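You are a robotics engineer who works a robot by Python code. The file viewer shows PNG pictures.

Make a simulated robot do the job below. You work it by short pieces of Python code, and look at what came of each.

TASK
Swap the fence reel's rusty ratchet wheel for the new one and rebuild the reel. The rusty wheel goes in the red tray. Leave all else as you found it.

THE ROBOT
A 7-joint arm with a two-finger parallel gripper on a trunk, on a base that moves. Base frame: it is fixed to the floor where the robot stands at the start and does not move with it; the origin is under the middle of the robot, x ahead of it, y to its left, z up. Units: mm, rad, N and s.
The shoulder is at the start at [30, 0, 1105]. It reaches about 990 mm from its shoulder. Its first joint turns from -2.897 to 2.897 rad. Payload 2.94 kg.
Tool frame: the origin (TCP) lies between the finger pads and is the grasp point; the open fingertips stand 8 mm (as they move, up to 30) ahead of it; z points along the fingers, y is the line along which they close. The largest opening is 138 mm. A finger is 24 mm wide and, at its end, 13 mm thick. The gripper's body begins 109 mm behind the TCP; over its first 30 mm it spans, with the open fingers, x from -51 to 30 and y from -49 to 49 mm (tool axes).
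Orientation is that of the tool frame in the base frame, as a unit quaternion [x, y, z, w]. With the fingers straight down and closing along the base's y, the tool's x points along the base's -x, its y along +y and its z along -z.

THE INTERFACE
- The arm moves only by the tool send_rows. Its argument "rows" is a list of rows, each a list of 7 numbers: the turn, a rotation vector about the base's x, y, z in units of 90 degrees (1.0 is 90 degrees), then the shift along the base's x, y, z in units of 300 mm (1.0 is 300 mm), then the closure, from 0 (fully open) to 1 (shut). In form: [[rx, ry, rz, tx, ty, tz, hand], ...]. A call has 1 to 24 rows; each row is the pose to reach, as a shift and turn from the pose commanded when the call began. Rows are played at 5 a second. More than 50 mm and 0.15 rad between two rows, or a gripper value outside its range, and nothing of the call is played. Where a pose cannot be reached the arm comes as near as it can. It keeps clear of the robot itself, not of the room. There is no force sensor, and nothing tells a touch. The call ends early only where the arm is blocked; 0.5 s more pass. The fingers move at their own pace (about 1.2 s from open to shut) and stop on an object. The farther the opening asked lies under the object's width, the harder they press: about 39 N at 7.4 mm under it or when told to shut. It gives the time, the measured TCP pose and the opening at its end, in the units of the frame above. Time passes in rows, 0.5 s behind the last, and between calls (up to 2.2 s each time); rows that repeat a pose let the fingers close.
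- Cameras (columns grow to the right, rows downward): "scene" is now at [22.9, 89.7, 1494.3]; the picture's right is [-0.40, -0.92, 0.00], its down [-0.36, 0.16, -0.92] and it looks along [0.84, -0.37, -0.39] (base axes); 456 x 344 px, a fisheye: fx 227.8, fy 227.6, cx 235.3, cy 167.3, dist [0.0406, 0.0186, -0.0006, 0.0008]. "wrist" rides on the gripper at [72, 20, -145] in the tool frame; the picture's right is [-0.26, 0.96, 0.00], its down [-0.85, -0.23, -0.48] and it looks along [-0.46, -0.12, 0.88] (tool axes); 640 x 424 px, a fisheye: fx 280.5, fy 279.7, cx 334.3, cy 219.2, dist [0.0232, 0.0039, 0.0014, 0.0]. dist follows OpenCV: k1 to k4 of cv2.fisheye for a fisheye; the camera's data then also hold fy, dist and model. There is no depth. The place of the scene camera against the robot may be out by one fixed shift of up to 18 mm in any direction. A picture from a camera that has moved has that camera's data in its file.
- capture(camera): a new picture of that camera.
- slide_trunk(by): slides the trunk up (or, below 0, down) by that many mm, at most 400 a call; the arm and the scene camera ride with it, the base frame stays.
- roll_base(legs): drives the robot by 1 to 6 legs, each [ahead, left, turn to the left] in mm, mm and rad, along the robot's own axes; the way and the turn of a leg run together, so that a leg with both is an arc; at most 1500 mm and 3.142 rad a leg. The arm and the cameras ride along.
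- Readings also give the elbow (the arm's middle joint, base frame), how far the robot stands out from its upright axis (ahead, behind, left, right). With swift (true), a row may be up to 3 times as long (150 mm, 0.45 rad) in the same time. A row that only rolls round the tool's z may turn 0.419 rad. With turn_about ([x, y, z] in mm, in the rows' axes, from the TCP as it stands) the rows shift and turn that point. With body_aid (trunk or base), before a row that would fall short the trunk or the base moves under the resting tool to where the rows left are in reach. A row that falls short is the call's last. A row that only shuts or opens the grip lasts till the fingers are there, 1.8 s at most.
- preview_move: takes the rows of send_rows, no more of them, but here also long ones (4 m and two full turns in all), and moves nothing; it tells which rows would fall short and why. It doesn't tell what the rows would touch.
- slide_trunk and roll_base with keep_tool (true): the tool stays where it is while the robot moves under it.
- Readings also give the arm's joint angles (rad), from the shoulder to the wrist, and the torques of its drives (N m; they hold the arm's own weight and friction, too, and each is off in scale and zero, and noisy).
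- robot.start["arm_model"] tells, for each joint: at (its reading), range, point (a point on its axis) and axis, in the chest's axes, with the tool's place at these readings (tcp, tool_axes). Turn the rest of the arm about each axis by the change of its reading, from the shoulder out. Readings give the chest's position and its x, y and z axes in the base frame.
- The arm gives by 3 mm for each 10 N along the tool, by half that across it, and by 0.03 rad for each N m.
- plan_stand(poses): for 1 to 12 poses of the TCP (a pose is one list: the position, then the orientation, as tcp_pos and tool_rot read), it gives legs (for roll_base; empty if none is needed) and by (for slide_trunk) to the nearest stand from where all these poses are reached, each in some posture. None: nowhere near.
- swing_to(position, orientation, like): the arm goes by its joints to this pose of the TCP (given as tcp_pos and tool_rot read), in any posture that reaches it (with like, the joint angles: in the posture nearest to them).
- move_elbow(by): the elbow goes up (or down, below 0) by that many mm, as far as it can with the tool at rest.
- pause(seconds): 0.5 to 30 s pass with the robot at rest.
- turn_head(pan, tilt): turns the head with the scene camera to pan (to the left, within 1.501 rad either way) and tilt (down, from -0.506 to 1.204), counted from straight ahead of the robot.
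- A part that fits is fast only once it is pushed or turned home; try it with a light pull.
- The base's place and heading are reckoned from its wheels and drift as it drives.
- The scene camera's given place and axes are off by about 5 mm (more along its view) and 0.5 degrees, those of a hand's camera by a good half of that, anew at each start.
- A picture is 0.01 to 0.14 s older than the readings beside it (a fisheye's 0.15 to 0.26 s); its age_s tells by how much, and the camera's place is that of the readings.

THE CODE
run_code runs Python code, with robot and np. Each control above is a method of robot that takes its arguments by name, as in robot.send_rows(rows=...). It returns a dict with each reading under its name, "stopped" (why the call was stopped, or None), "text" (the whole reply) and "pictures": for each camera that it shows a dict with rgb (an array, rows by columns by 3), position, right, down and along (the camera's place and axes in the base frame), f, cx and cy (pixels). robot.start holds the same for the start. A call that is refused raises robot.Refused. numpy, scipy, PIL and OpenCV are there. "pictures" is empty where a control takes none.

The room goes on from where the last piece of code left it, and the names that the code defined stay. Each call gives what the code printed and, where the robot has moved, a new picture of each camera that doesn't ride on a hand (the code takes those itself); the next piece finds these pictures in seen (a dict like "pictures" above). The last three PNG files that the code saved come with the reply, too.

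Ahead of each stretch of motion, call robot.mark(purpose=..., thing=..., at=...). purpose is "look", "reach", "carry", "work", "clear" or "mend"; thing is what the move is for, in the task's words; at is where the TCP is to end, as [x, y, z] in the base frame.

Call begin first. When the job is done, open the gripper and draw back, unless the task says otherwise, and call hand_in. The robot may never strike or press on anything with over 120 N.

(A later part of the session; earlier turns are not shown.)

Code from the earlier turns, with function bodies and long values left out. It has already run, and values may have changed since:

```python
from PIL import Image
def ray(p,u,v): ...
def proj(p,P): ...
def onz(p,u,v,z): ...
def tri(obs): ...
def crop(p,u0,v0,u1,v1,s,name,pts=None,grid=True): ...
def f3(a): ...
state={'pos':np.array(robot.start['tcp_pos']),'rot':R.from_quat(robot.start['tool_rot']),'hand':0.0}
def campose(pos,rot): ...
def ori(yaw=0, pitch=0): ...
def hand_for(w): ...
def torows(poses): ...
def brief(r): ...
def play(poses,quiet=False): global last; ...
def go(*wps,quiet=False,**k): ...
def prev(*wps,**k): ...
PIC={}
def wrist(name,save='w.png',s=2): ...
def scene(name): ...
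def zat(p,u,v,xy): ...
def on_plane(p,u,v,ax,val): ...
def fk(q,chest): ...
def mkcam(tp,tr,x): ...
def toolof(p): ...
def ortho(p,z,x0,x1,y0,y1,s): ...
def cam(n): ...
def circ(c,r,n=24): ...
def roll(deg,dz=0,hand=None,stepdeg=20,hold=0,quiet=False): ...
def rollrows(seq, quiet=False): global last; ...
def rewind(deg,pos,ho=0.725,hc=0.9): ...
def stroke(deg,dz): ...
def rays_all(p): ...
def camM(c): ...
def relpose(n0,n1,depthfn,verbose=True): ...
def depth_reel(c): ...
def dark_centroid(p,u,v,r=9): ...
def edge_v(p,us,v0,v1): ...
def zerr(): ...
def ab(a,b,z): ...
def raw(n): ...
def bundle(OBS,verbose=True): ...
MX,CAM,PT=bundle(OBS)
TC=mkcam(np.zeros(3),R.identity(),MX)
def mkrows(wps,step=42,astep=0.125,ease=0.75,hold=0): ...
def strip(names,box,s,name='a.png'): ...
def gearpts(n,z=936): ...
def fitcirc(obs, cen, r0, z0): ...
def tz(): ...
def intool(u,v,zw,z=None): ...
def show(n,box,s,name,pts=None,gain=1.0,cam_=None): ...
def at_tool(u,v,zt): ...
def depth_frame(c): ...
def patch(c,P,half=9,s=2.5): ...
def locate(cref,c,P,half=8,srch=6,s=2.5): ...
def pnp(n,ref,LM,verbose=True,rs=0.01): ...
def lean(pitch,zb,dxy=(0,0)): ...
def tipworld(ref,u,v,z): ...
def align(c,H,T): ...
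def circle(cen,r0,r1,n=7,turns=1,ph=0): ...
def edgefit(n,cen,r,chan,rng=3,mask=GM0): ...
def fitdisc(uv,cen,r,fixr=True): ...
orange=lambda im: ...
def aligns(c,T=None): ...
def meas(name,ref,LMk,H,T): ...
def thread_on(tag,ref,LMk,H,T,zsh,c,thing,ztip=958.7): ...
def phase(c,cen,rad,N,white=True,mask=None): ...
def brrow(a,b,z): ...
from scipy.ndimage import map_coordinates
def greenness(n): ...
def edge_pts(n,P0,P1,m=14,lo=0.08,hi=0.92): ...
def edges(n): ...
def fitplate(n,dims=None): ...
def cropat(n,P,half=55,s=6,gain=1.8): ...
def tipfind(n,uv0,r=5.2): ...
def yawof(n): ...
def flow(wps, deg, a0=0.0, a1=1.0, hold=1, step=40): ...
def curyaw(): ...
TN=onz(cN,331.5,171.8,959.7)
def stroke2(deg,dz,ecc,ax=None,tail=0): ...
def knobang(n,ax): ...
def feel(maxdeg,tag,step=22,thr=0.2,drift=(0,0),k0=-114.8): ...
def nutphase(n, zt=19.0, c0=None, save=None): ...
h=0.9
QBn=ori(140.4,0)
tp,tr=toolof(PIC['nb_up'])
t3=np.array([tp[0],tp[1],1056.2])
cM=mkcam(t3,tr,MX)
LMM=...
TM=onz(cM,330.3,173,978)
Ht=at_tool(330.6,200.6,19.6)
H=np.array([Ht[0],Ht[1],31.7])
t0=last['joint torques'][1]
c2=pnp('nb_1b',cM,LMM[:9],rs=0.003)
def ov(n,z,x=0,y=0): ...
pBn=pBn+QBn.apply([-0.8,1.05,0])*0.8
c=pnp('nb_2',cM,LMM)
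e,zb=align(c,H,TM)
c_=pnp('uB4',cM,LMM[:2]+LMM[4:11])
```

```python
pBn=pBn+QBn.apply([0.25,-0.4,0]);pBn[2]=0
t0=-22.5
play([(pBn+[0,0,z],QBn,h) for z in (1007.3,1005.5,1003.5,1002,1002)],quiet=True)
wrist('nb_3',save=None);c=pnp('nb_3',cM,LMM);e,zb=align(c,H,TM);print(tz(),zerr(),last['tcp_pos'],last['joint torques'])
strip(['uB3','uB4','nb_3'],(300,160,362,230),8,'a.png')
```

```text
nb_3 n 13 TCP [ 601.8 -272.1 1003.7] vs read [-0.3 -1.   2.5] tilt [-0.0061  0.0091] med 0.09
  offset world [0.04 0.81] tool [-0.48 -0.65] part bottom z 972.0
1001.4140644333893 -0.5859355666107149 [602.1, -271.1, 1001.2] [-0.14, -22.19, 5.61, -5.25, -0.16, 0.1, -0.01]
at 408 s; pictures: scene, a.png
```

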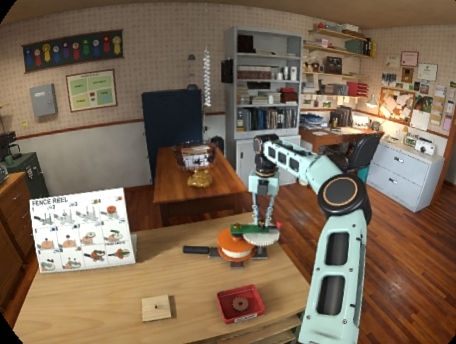

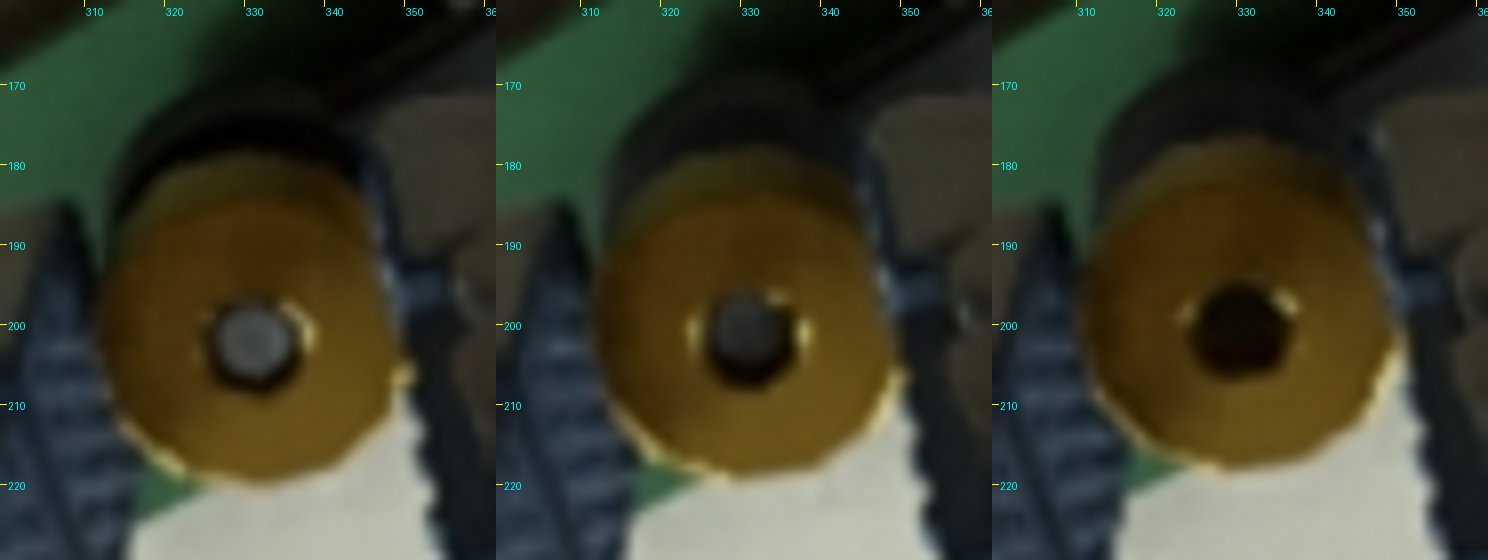

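```python
t0=last['joint torques'][1]
play([(pBn+[0,0,z],QBn,h) for z in (1000.3,998.8,998.8)],quiet=True)
wrist('nb_4',save=None);c=pnp('nb_4',cM,LMM);e,zb=align(c,H,TM);print(tz(),zerr(),last['tcp_pos'],last['joint torques'],last['joint torques'][1]-t0)
strip(['uB4','nb_3','nb_4'],(300,160,362,230),8,'a.png')
```

```text
nb_4 n 13 TCP [ 601.8 -271.8 1002.5] vs read [-1.2  0.4  2.4] tilt [-0.0058  0.011 ] med 0.11
  offset world [-0.02  0.51] tool [-0.34 -0.38] part bottom z 970.8
999.9180847374305 1.1180847374305358 [603.0, -272.2, 1000.1] [0.43, -20.46, 4.96, -3.92, 0.0, -0.07, -0.02] 1.7300000000000004
at 409 s; pictures: scene, a.png
```

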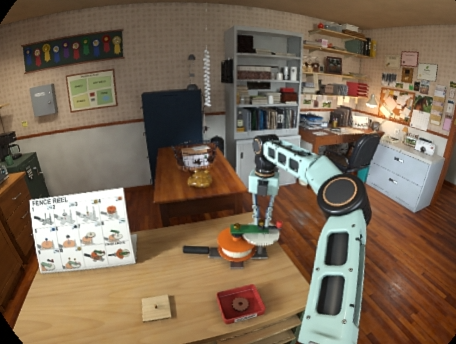

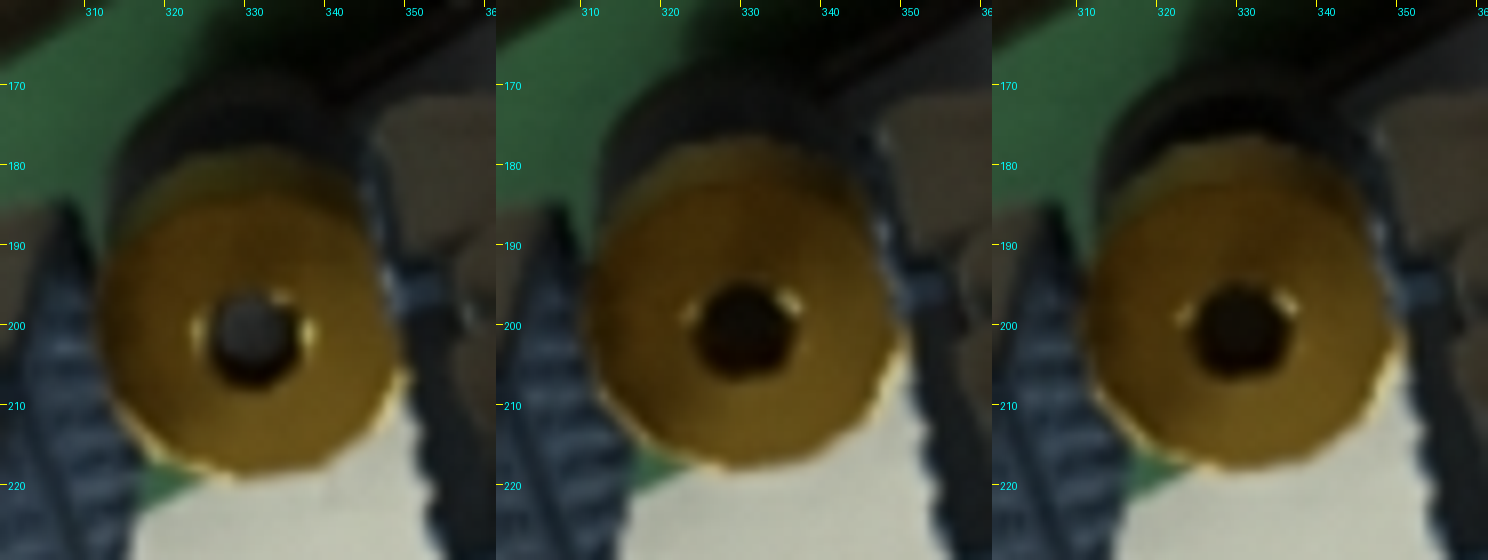

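```python
AXB=np.array([pBn[0],pBn[1],0])
robot.mark(purpose='work',thing='thumb nut',at=[AXB[0],AXB[1],995.0])
stroke2(-330,-1.4,(0,0));print(zerr(),tz(),curyaw())
wrist('sB1',save='b.png');c=pnp('sB1',cM,LMM);align(c,H,TM);strip(['nb_4','sB1'],(300,160,362,230),8,'a.png')
```

```text
t 412.7 tcp [601.8, -272.6, 998.0] err [-1.  -0.7  0.6] rerr [-0.002  0.002 -0.003] w 27.0 stop None 
   q [0.564, 0.836, 0.25, 1.0, -0.194, 1.328, 2.964] tau [-0.67, -20.77, 1.05, -6.77, 0.34, 0.05, 0.06] chest [-0.4, 0.0, 1105.5]
0.5777693911194319 997.9777693911194 170.40000000000006
sB1 n 9 TCP [ 601.9 -272.1 1001.2] vs read [0.1 0.5 3.2] tilt [-0.0035  0.0102] med 0.14
  offset world [-0.02  0.87] tool [-0.16 -0.85] part bottom z 969.5
at 413 s; pictures: scene, b.png, a.png
```

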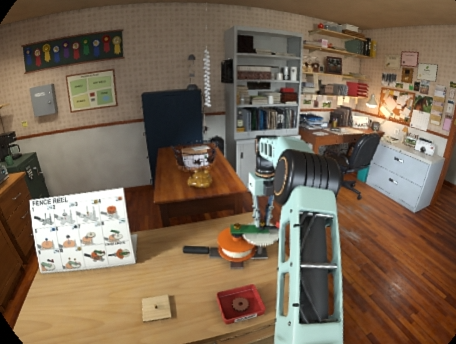

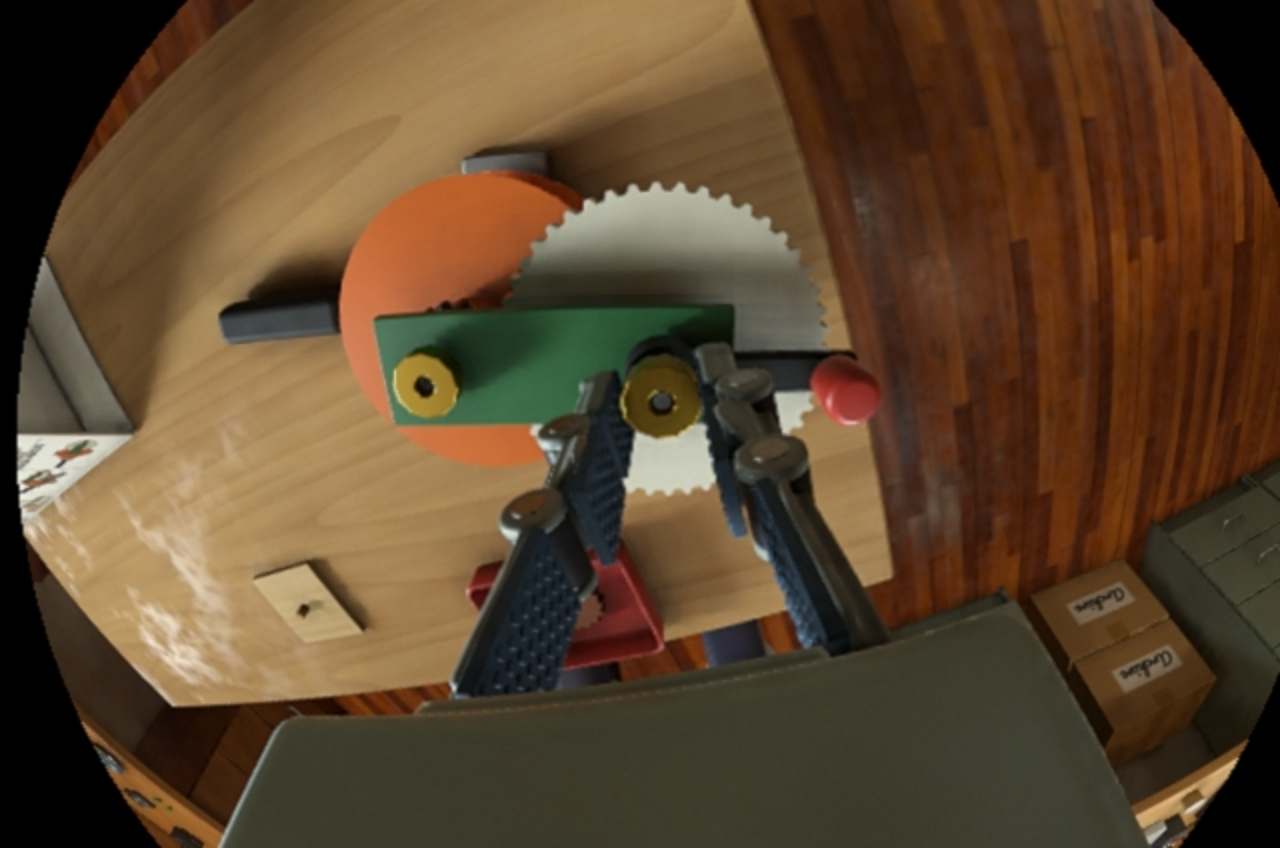

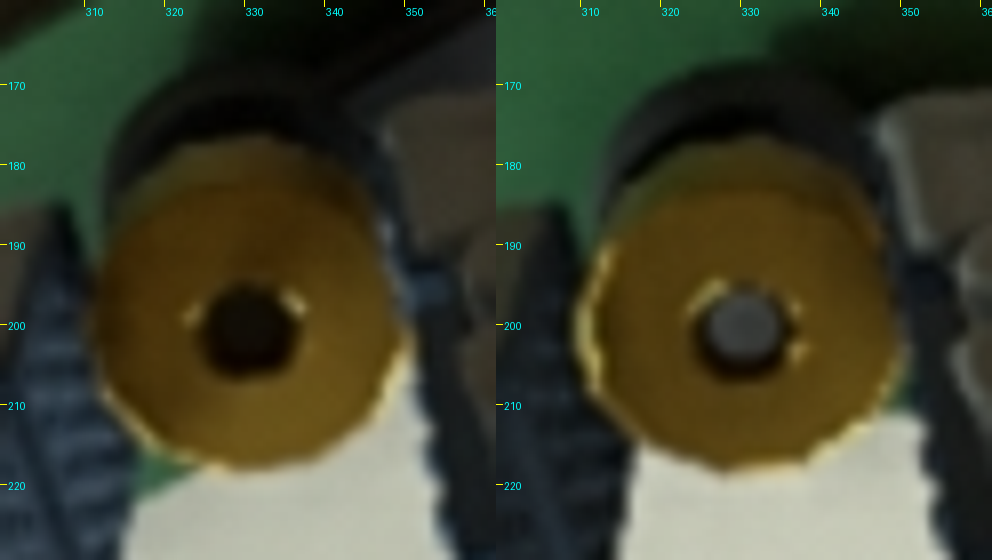

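```python
for k,z in ((2,999.3),(3,997.9)):
    rewind(330,AXB+[0,-0.2,z])
    wrist('rB%d_'%k,save=None);c=pnp('rB%d_'%k,cM,LMM)
    stroke2(-330,-1.4,(0,0));print(zerr(),tz())
    wrist('sB%d'%k,save=None);c=pnp('sB%d'%k,cM,LMM)
    assert abs(last['joint torques'][6])<0.15
strip(['sB1','rB2_','sB2','rB3_','sB3'],(300,160,362,230),5,'a.png')
```

```text
t 417.5 tcp [603.8, -272.8, 997.1] err [ 1.  -0.7 -2.2] rerr [ 0.002 -0.001  0.003] w 24.5 stop None 
   q [0.918, 1.1, 1.208, 0.998, -0.984, 1.553, -2.466] tau [0.99, -22.47, 5.69, -4.8, -0.25, 0.16, 0.01] chest [0.0, 0.1, 1105.2]
rB2_ n 12 TCP [ 602.3 -272.  1000.1] vs read [-1.5  0.8  3. ] tilt [-0.0009  0.0069] med 0.1
t 421.5 tcp [603.0, -273.1, 995.6] err [ 0.2 -1.  -2.3] rerr [ 0.     0.004 -0.001] w 24.5 stop None 
   q [0.564, 0.838, 0.246, 0.998, -0.188, 1.328, 2.96] tau [-0.14, -26.09, 1.16, -10.18, 0.07, 0.03, -0.08] chest [0.2, -0.1, 1104.7]
-1.9247265835987264 995.9752734164013
sB2 n 9 TCP [ 602.1 -272.2  999.1] vs read [-0.9  0.9  3.5] tilt [-0.0028  0.0082] med 0.13
t 426.8 tcp [603.5, -271.9, 998.2] err [0.7 0.2 0.3] rerr [ 0.002 -0.001 -0.003] w 26.8 stop None 
   q [0.92, 1.1, 1.211, 0.998, -0.984, 1.553, -2.464] tau [1.8, -20.73, 4.43, -4.86, -0.47, 0.31, -0.06] chest [-0.1, 0.2, 1104.6]
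rB3_ n 12 TCP [ 602.1 -272.  1000.9] vs read [-1.4 -0.1  2.7] tilt [-0.0022  0.0067] med 0.12
t 430.3 tcp [602.4, -272.9, 996.5] err [-0.4 -0.8  0. ] rerr [-0.002 -0.004 -0.005] w 26.2 stop None 
   q [0.562, 0.833, 0.239, 1.009, -0.182, 1.318, 2.96] tau [0.51, -21.07, 0.52, -7.83, -0.05, 0.33, -0.03] chest [-0.3, 0.1, 1105.2]
-0.32325249839789194 996.1767475016021
sB3 n 9 TCP [ 602.1 -272.2  999.6] vs read [-0.3  0.7  3.1] tilt [-0.0037  0.0075] med 0.14
at 430 s; pictures: scene, a.png
```

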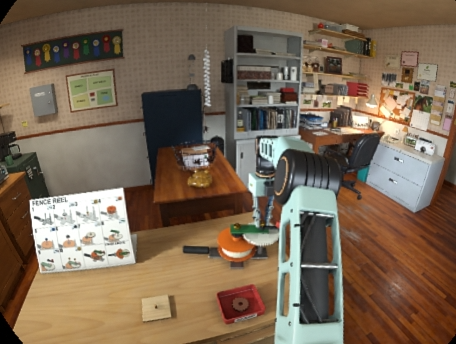

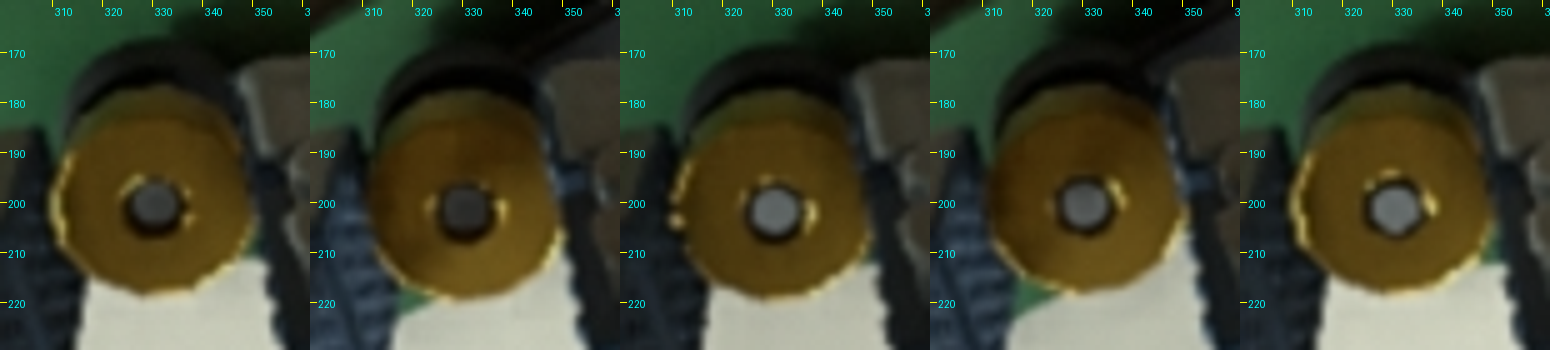

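```python
rewind(330,AXB+[0,-0.2,996.3])
wrist('rB4_',save=None)
stroke2(-330,-1.4,(0,0));print(zerr(),tz())
wrist('sB4',save=None);c=pnp('sB4',cM,LMM)
assert abs(last['joint torques'][6])<0.15
rewind(210,AXB+[0,-0.2,995.3])
wrist('rB5_',save='b.png');print(tz(),curyaw())
strip(['sB3','rB4_','sB4','rB5_','gB'],(300,160,362,230),5,'a.png')
```

```text
t 434.9 tcp [602.2, -272.8, 995.9] err [-0.6 -0.7 -0.4] rerr [ 0.004 -0.001 -0.003] w 27.0 stop None 
   q [0.927, 1.107, 1.222, 1.009, -0.995, 1.552, -2.454] tau [1.67, -22.54, 5.35, -4.97, -0.49, 0.46, -0.02] chest [0.1, 0.1, 1105.5]
t 438.5 tcp [602.5, -273.0, 995.5] err [-0.3 -0.9  0.6] rerr [ 0.002 -0.     0.001] w 27.0 stop None 
   q [0.564, 0.836, 0.243, 1.005, -0.185, 1.321, 2.957] tau [0.01, -21.85, 0.41, -7.22, -0.11, -0.11, 0.05] chest [-0.3, 0.1, 1104.8]
0.42556934313688544 995.3255693431369
sB4 n 9 TCP [ 601.5 -272.2  996.5] vs read [-1.   0.8  1. ] tilt [-0.0013  0.0052] med 0.14
t 442.6 tcp [603.1, -273.6, 994.4] err [ 0.3 -1.5 -0.9] rerr [ 0.001 -0.006 -0.   ] w 26.4 stop None 
   q [0.853, 0.986, 0.93, 1.012, -0.738, 1.438, -0.452] tau [-0.47, -22.1, 5.29, -5.0, 0.67, 0.62, 0.06] chest [0.0, -0.3, 1104.9]
994.2826425676103 20.40000000000006
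at 443 s; pictures: scene, b.png, a.png
```

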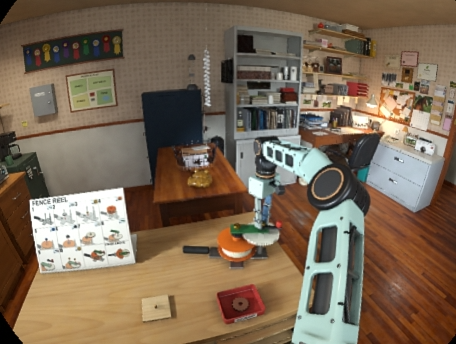

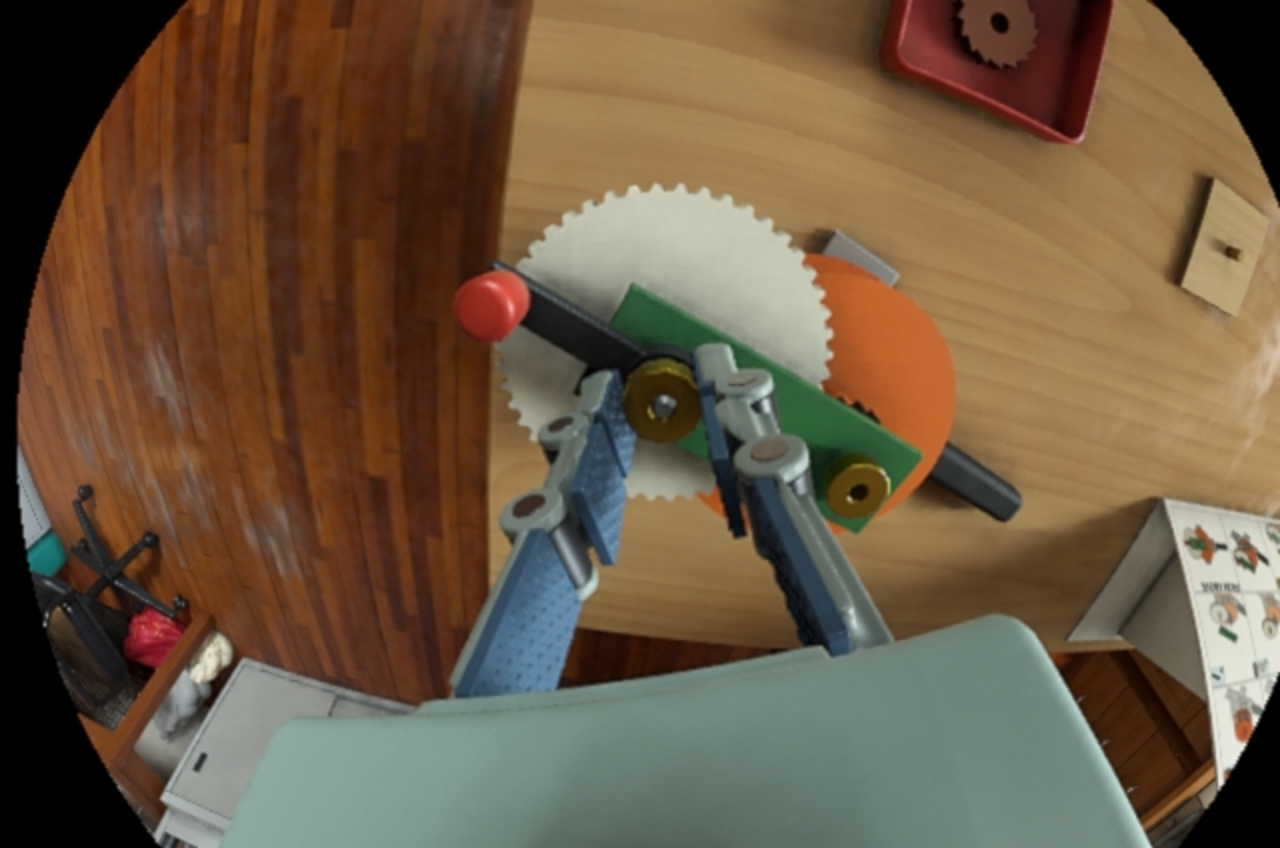

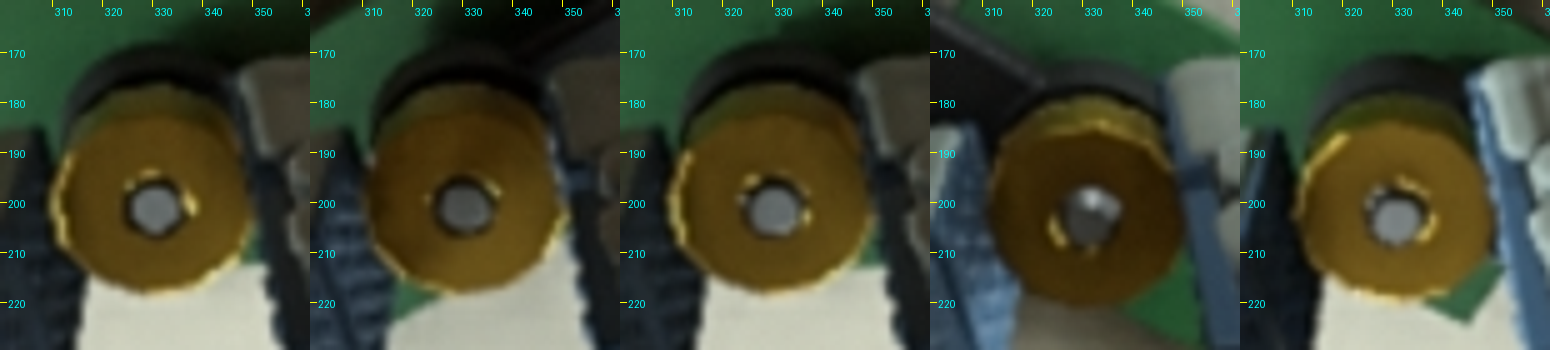

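```python
stroke2(-110,-0.45,(-0.9,0));wrist('fB0',save=None)
for k in (1,2):
    stroke2(-20,-0.03,(-0.9,0));wrist('fB%d'%k,save=None)
print(curyaw(),[knobang(n,TN) for n in ('fB0','fB1','fB2')])
Image.fromarray(np.hstack([nutphase(n,c0=(331,202.5)) for n in ['rB5_','fB0','fB1','fB2']])).resize((int(272*4*1.6),int(272*1.6)),Image.BICUBIC).save('a.png')
wrist('fB2',save='b.png')
```

```text
t 444.0 tcp [603.7, -271.4, 993.5] err [ 0.  -0.5 -1.3] rerr [-0.004  0.001 -0.003] w 25.9 stop None 
   q [0.717, 0.888, 0.588, 1.012, -0.461, 1.356, 1.353] tau [-1.33, -22.78, 3.39, -8.06, 0.32, -0.24, -0.06] chest [-0.4, 0.0, 1105.2]
t 444.7 tcp [605.1, -271.1, 994.4] err [ 1.1 -0.2 -0.4] rerr [0.    0.    0.004] w 24.6 stop None 
   q [0.682, 0.876, 0.51, 1.004, -0.396, 1.349, 1.663] tau [0.11, -23.11, 2.32, -7.75, 0.2, -0.17, 0.32] chest [-0.1, -0.1, 1105.2]
t 445.4 tcp [605.2, -270.7, 993.3] err [ 1.   0.4 -1.5] rerr [0.    0.    0.012] w 26.3 stop None 
   q [0.665, 0.871, 0.473, 1.0, -0.365, 1.344, 1.99] tau [0.91, -23.85, 1.85, -8.37, 0.07, 0.57, 0.43] chest [0.2, -0.1, 1105.1]
-129.59999999999994 [None, np.float64(-118.4), np.float64(-118.7)]
at 445 s; pictures: scene, a.png, b.png
```

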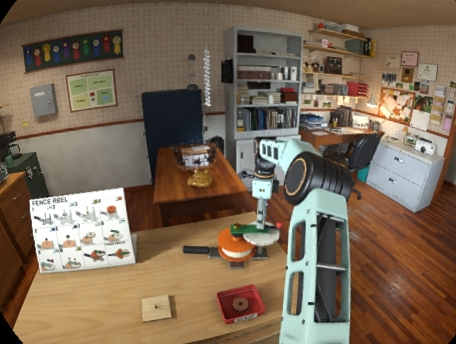

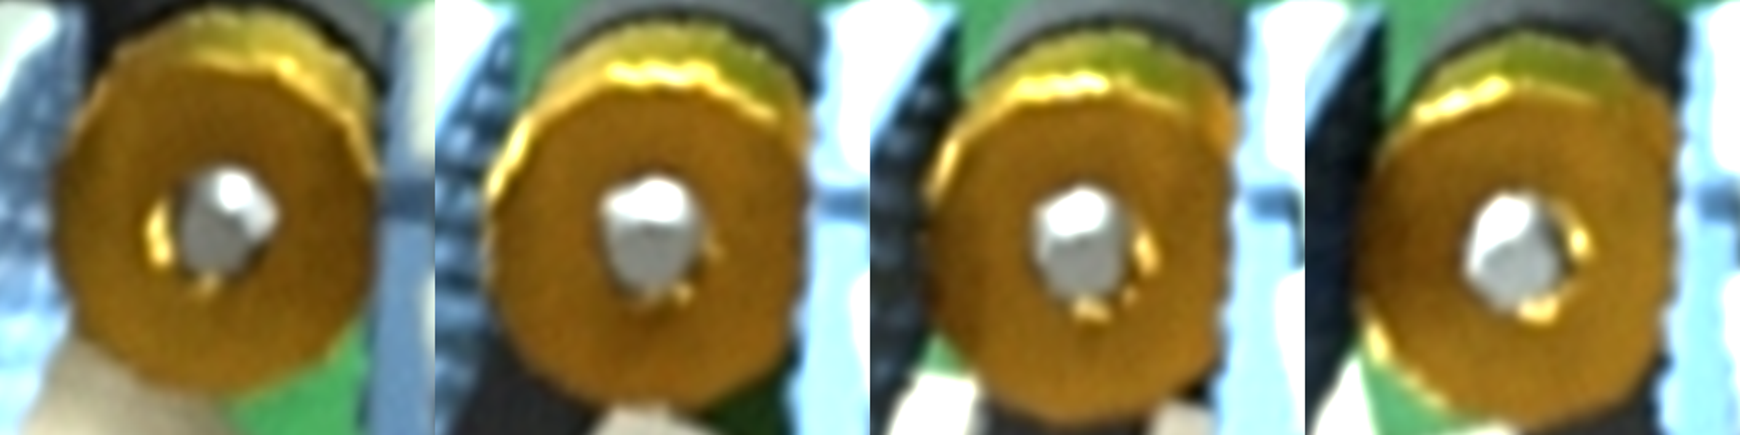

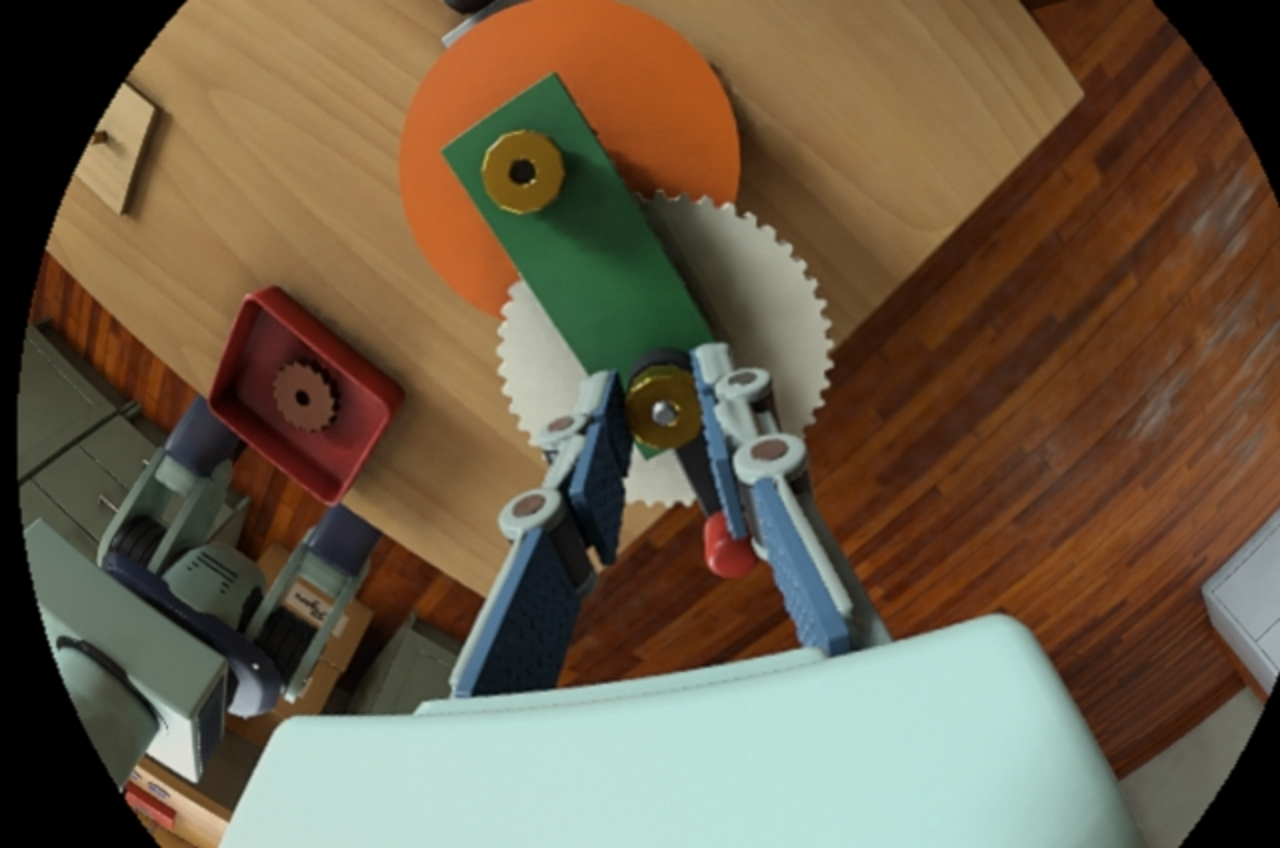

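```python
cc=cam('fB2');a=onz(cc,261.3,86.2,962.3);b=onz(cc,332,206.5,977);k=onz(cc,365.5,279,982);print(a,b,k,np.degrees(np.arctan2(*(b-a)[[1,0]])),np.degrees(np.arctan2(*(k-b)[[1,0]])))
def nutview(n,c0,zt=19.0,g=1.5):
    a=PIC[n]['rgb'].astype(float);C=at_tool(*c0,zt);s=12;xs=np.arange(-17,17,1/s);tp,tr=toolof(PIC[n])
    X,Y=np.meshgrid(xs,xs);W=np.c_[X.ravel(),-Y.ravel(),np.zeros(X.size)];P=C+tr.inv().apply(W)*[1,1,0];uv=proj(TC,P)
    im=np.stack([map_coordinates(a[...,k],[uv[:,1],uv[:,0]],order=3) for k in range(3)],-1).reshape(len(xs),len(xs),3)
    return np.clip(im*g,0,255).astype(np.uint8)
Image.fromarray(np.hstack([nutview(n,c0) for n,c0 in [('fB0',(331,204)),('fB1',(331,205)),('fB2',(331.5,205.3))]])).save('a.png')
```

```text
[ 640.47744535 -192.30030064  962.3       ] [ 603.49630872 -273.09539728  977.        ] [ 571.06067187 -327.04701108  982.        ] -114.5942856224393 -121.0142276366697
at 445 s; pictures: a.png
```

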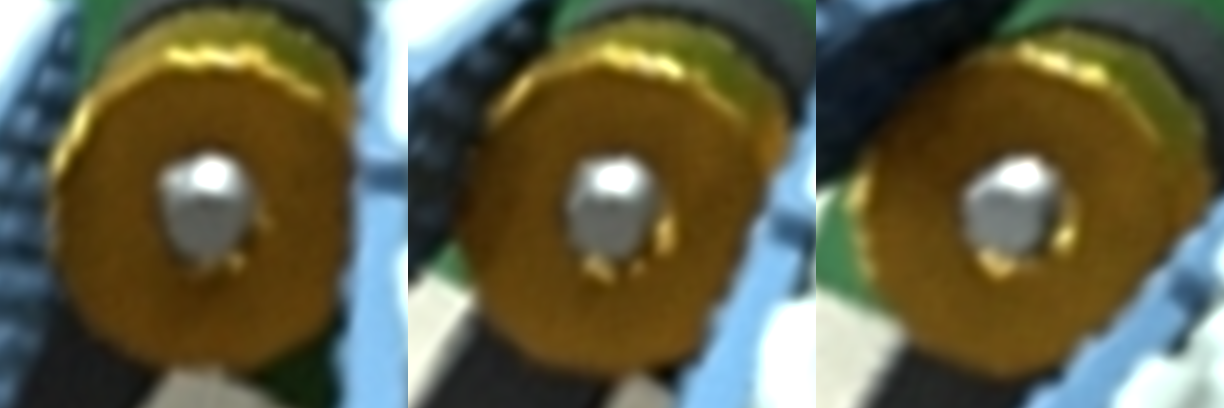

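```python
stroke2(-15,0,(0,0));wrist('fB3',save=None);wrist('fB3',save=None)
p=state['pos'].copy();q=state['rot'];t0=last['joint torques'][1];z0=tz()
play([(p+[0,0,1.2],q,0.9),(p+[0,0,2.2],q,0.9)]);print('load',last['joint torques'][1]-t0,'rise',tz()-z0,zerr())
wrist('pullB',save='b.png')
Image.fromarray(np.hstack([nutview(n,c0) for n,c0 in [('fB2',(331.5,205.3)),('fB3',(331.5,205.5)),('pullB',(331.5,205.5))]])).save('a.png')
```

```text
t 445.9 tcp [604.9, -272.1, 993.8] err [ 0.7 -1.  -1. ] rerr [ 0.001 -0.004  0.002] w 26.8 stop None 
   q [0.639, 0.859, 0.41, 1.005, -0.316, 1.33, 2.236] tau [-0.06, -23.42, 1.37, -7.22, 0.05, 0.9, 0.23] chest [0.2, -0.2, 1105.2]
t 446.6 tcp [605.0, -272.1, 993.8] err [ 0.8 -1.  -3.2] rerr [-0.001 -0.003  0.002] w 26.8 stop None 
   q [0.637, 0.857, 0.41, 1.005, -0.316, 1.332, 2.238] tau [-0.41, -26.54, 2.37, -9.34, 0.41, 0.9, 0.17] chest [0.8, -0.8, 1105.4]
load -3.1199999999999974 rise 0.7228337185798637 -2.5559122220138306
at 447 s; pictures: scene, b.png, a.png
```

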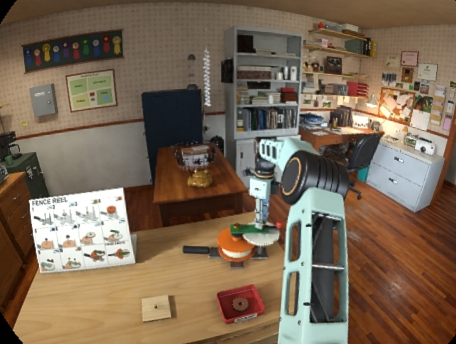

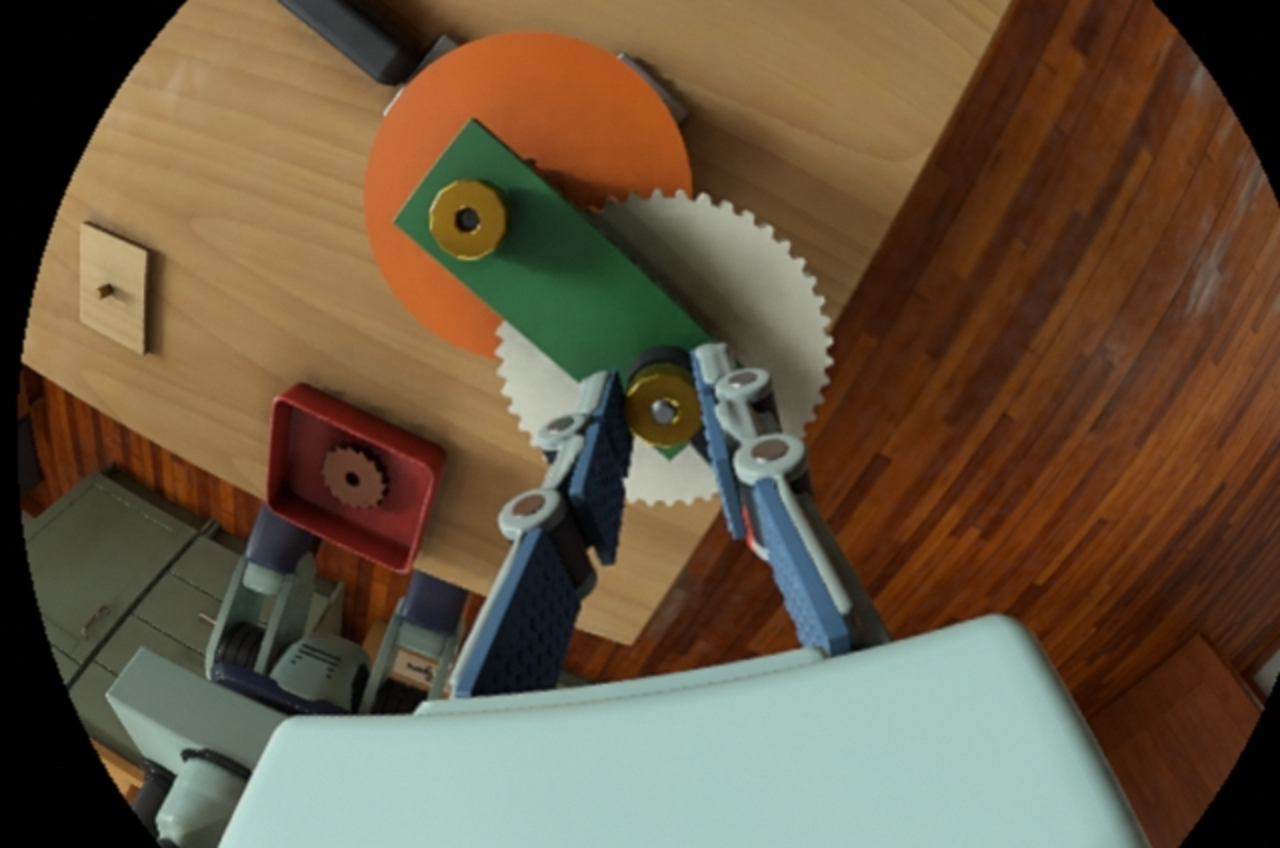

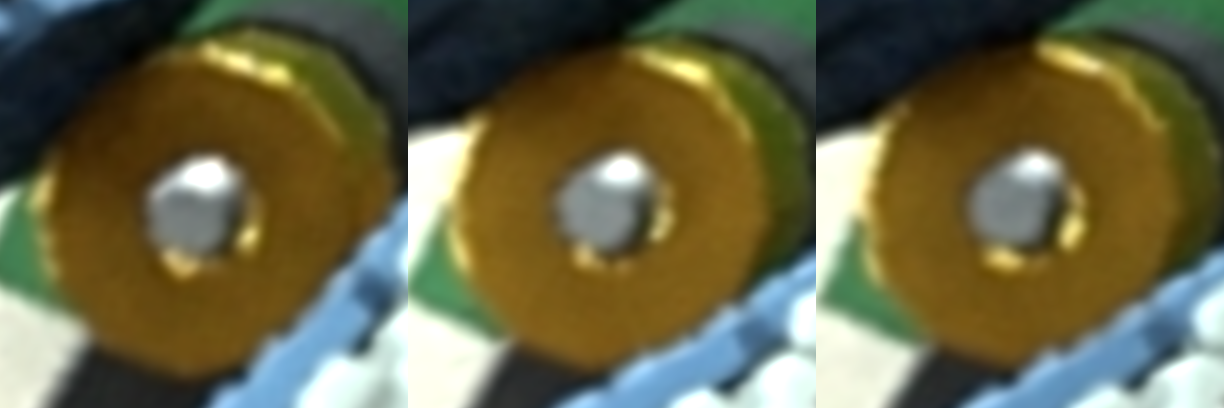

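```python
pE=np.array([500,-215,1130.])
robot.mark(purpose='clear',thing='thumb nut',at=pE.tolist())
play([(p+[0,0,-0.5],q,0.9),(p+[0,0,-0.5],q,0.7)],quiet=True)
wrist('nB_rel',save=None)
go((p+[0,0,35],q,0.65),([575,-258,1090],q,0.4),(pE,q,0.0),hold=1)
wrist('end',save='b.png');scene('Send')
show('Send',(130,190,330,335),6,'a.png')
show('end',(300,0,520,190),5,'c.png',gain=1.2)
```

```text
t 449.0 tcp [498.7, -216.3, 1128.9] err [-1.3 -1.3 -1.1] rerr [-0.002 -0.001 -0.   ] w 138.1 stop None 
   q [0.757, 0.408, 0.466, 1.361, -0.185, 1.412, 2.229] tau [-0.22, -16.38, 0.83, -8.6, -0.15, 0.08, 0.03] chest [-1.1, -0.7, 1104.8]
at 449 s; pictures: scene, b.png, a.png, c.png
```

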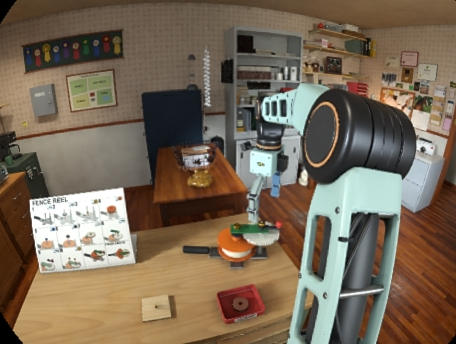

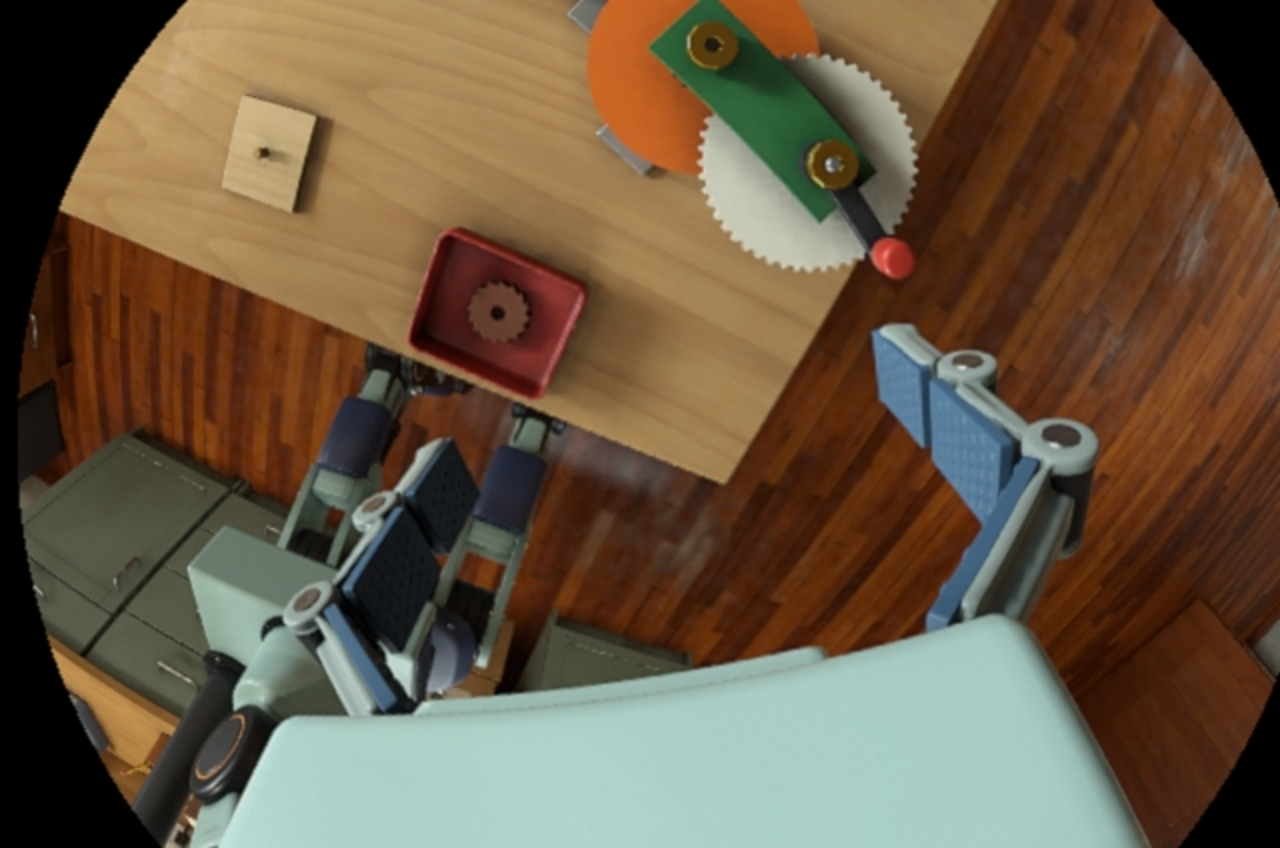

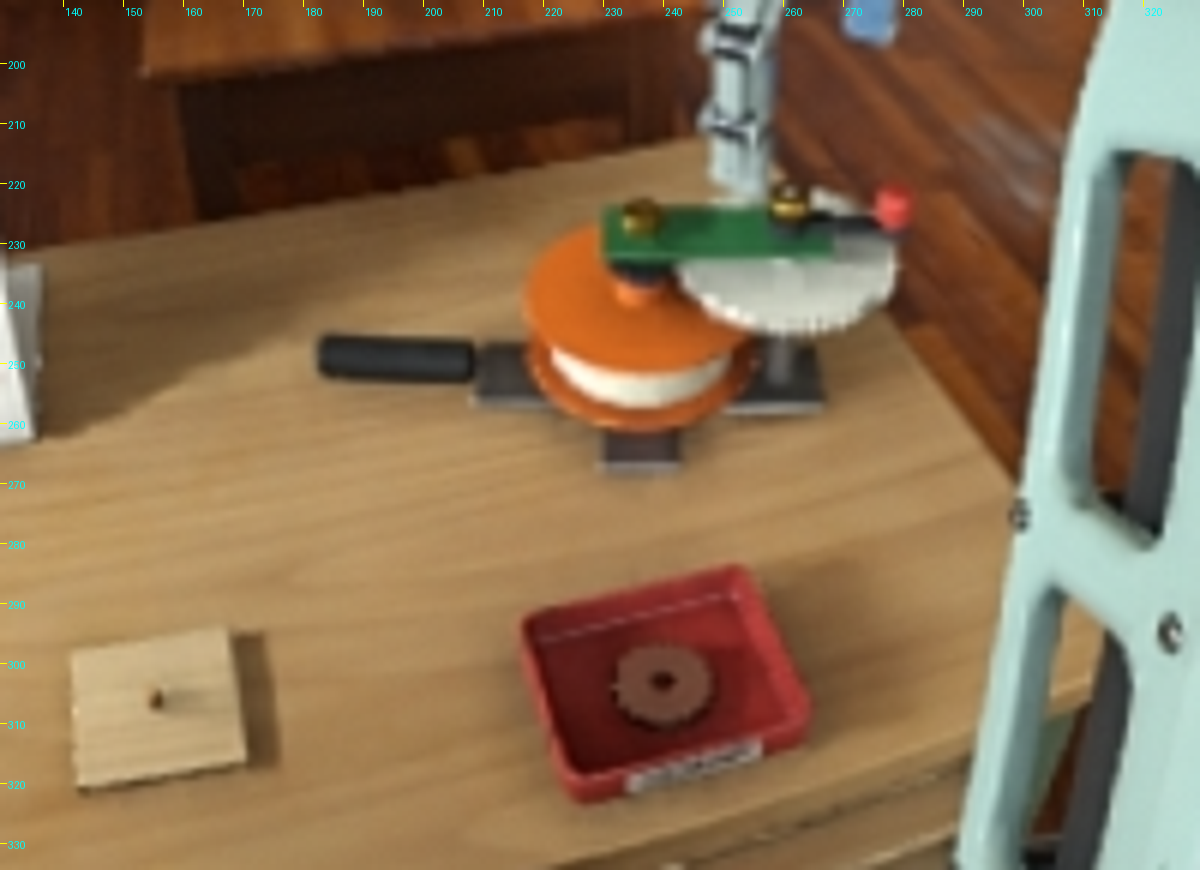

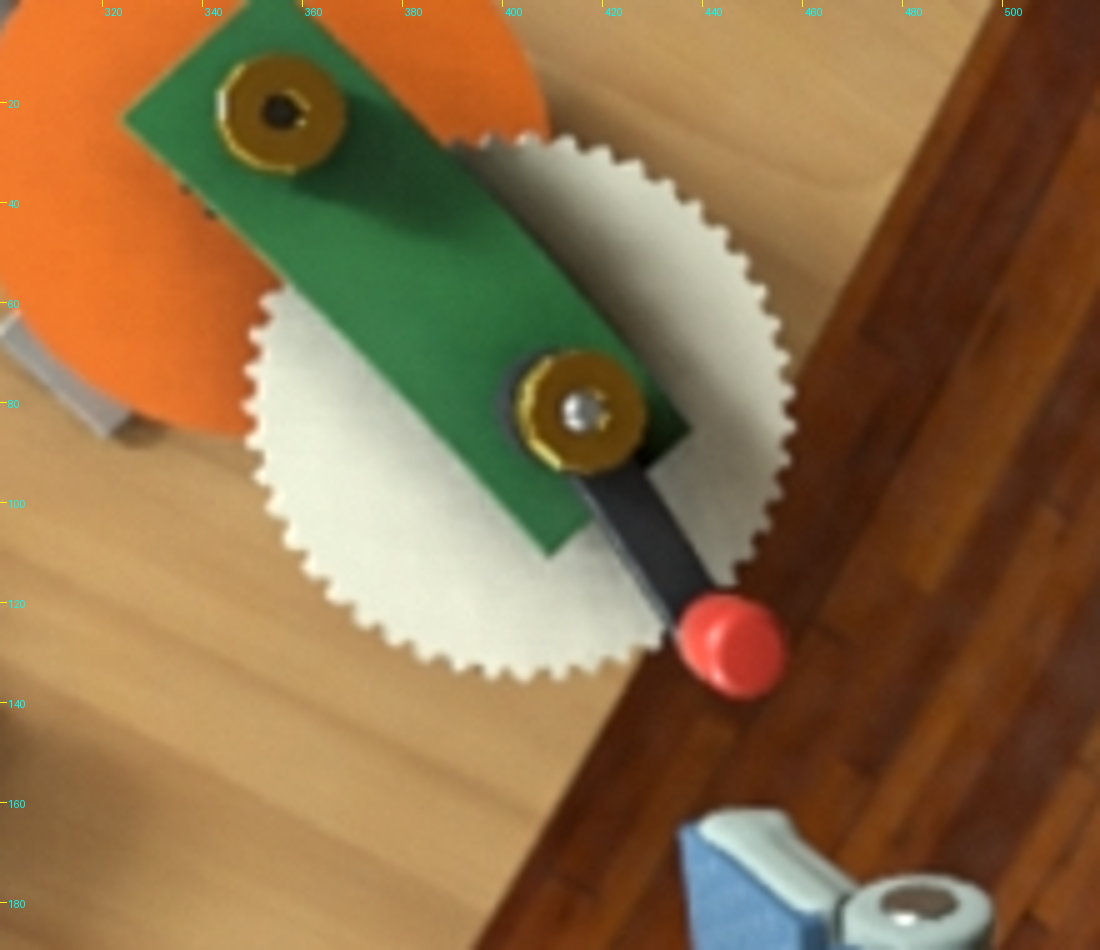

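```python
cc=cam('end');a=onz(cc,355.5,22,962.3);b=onz(cc,416,82,976.5);k=onz(cc,449.3,130,982);print(a.round(1),b.round(1),k.round(1),np.degrees(np.arctan2(*(b-a)[[1,0]])),np.degrees(np.arctan2(*(k-b)[[1,0]])))
print(tri([(cam('end'),416,82),(cam('pullB'),332,205.8),(cam('nB_rel'),332,205.8)]))
Pq=np.array([620,-200,880.])
Image.fromarray(np.hstack([cropat(n,Pq,110,3,1.0) if False else np.array((show(n,(20,180,320,340),3,'t.png'),Image.open('t.png'))[1]) for n in ['S0','Send']])).save('a.png')
show('card',(0,0,PIC['card']['rgb'].shape[1],PIC['card']['rgb'].shape[0]),2,'b.png')
```

```text
[ 640.  -191.8  962.3] [ 602.5 -273.1  976.5] [ 570.4 -328.5  982. ] -114.75045244922235 -120.1157772965766
(array([ 602.5, -273. ,  977. ]), [[0.0, 0.0], [-1.6, 0.2], [1.6, -0.3]])
at 449 s; pictures: t.png, a.png, b.png
```

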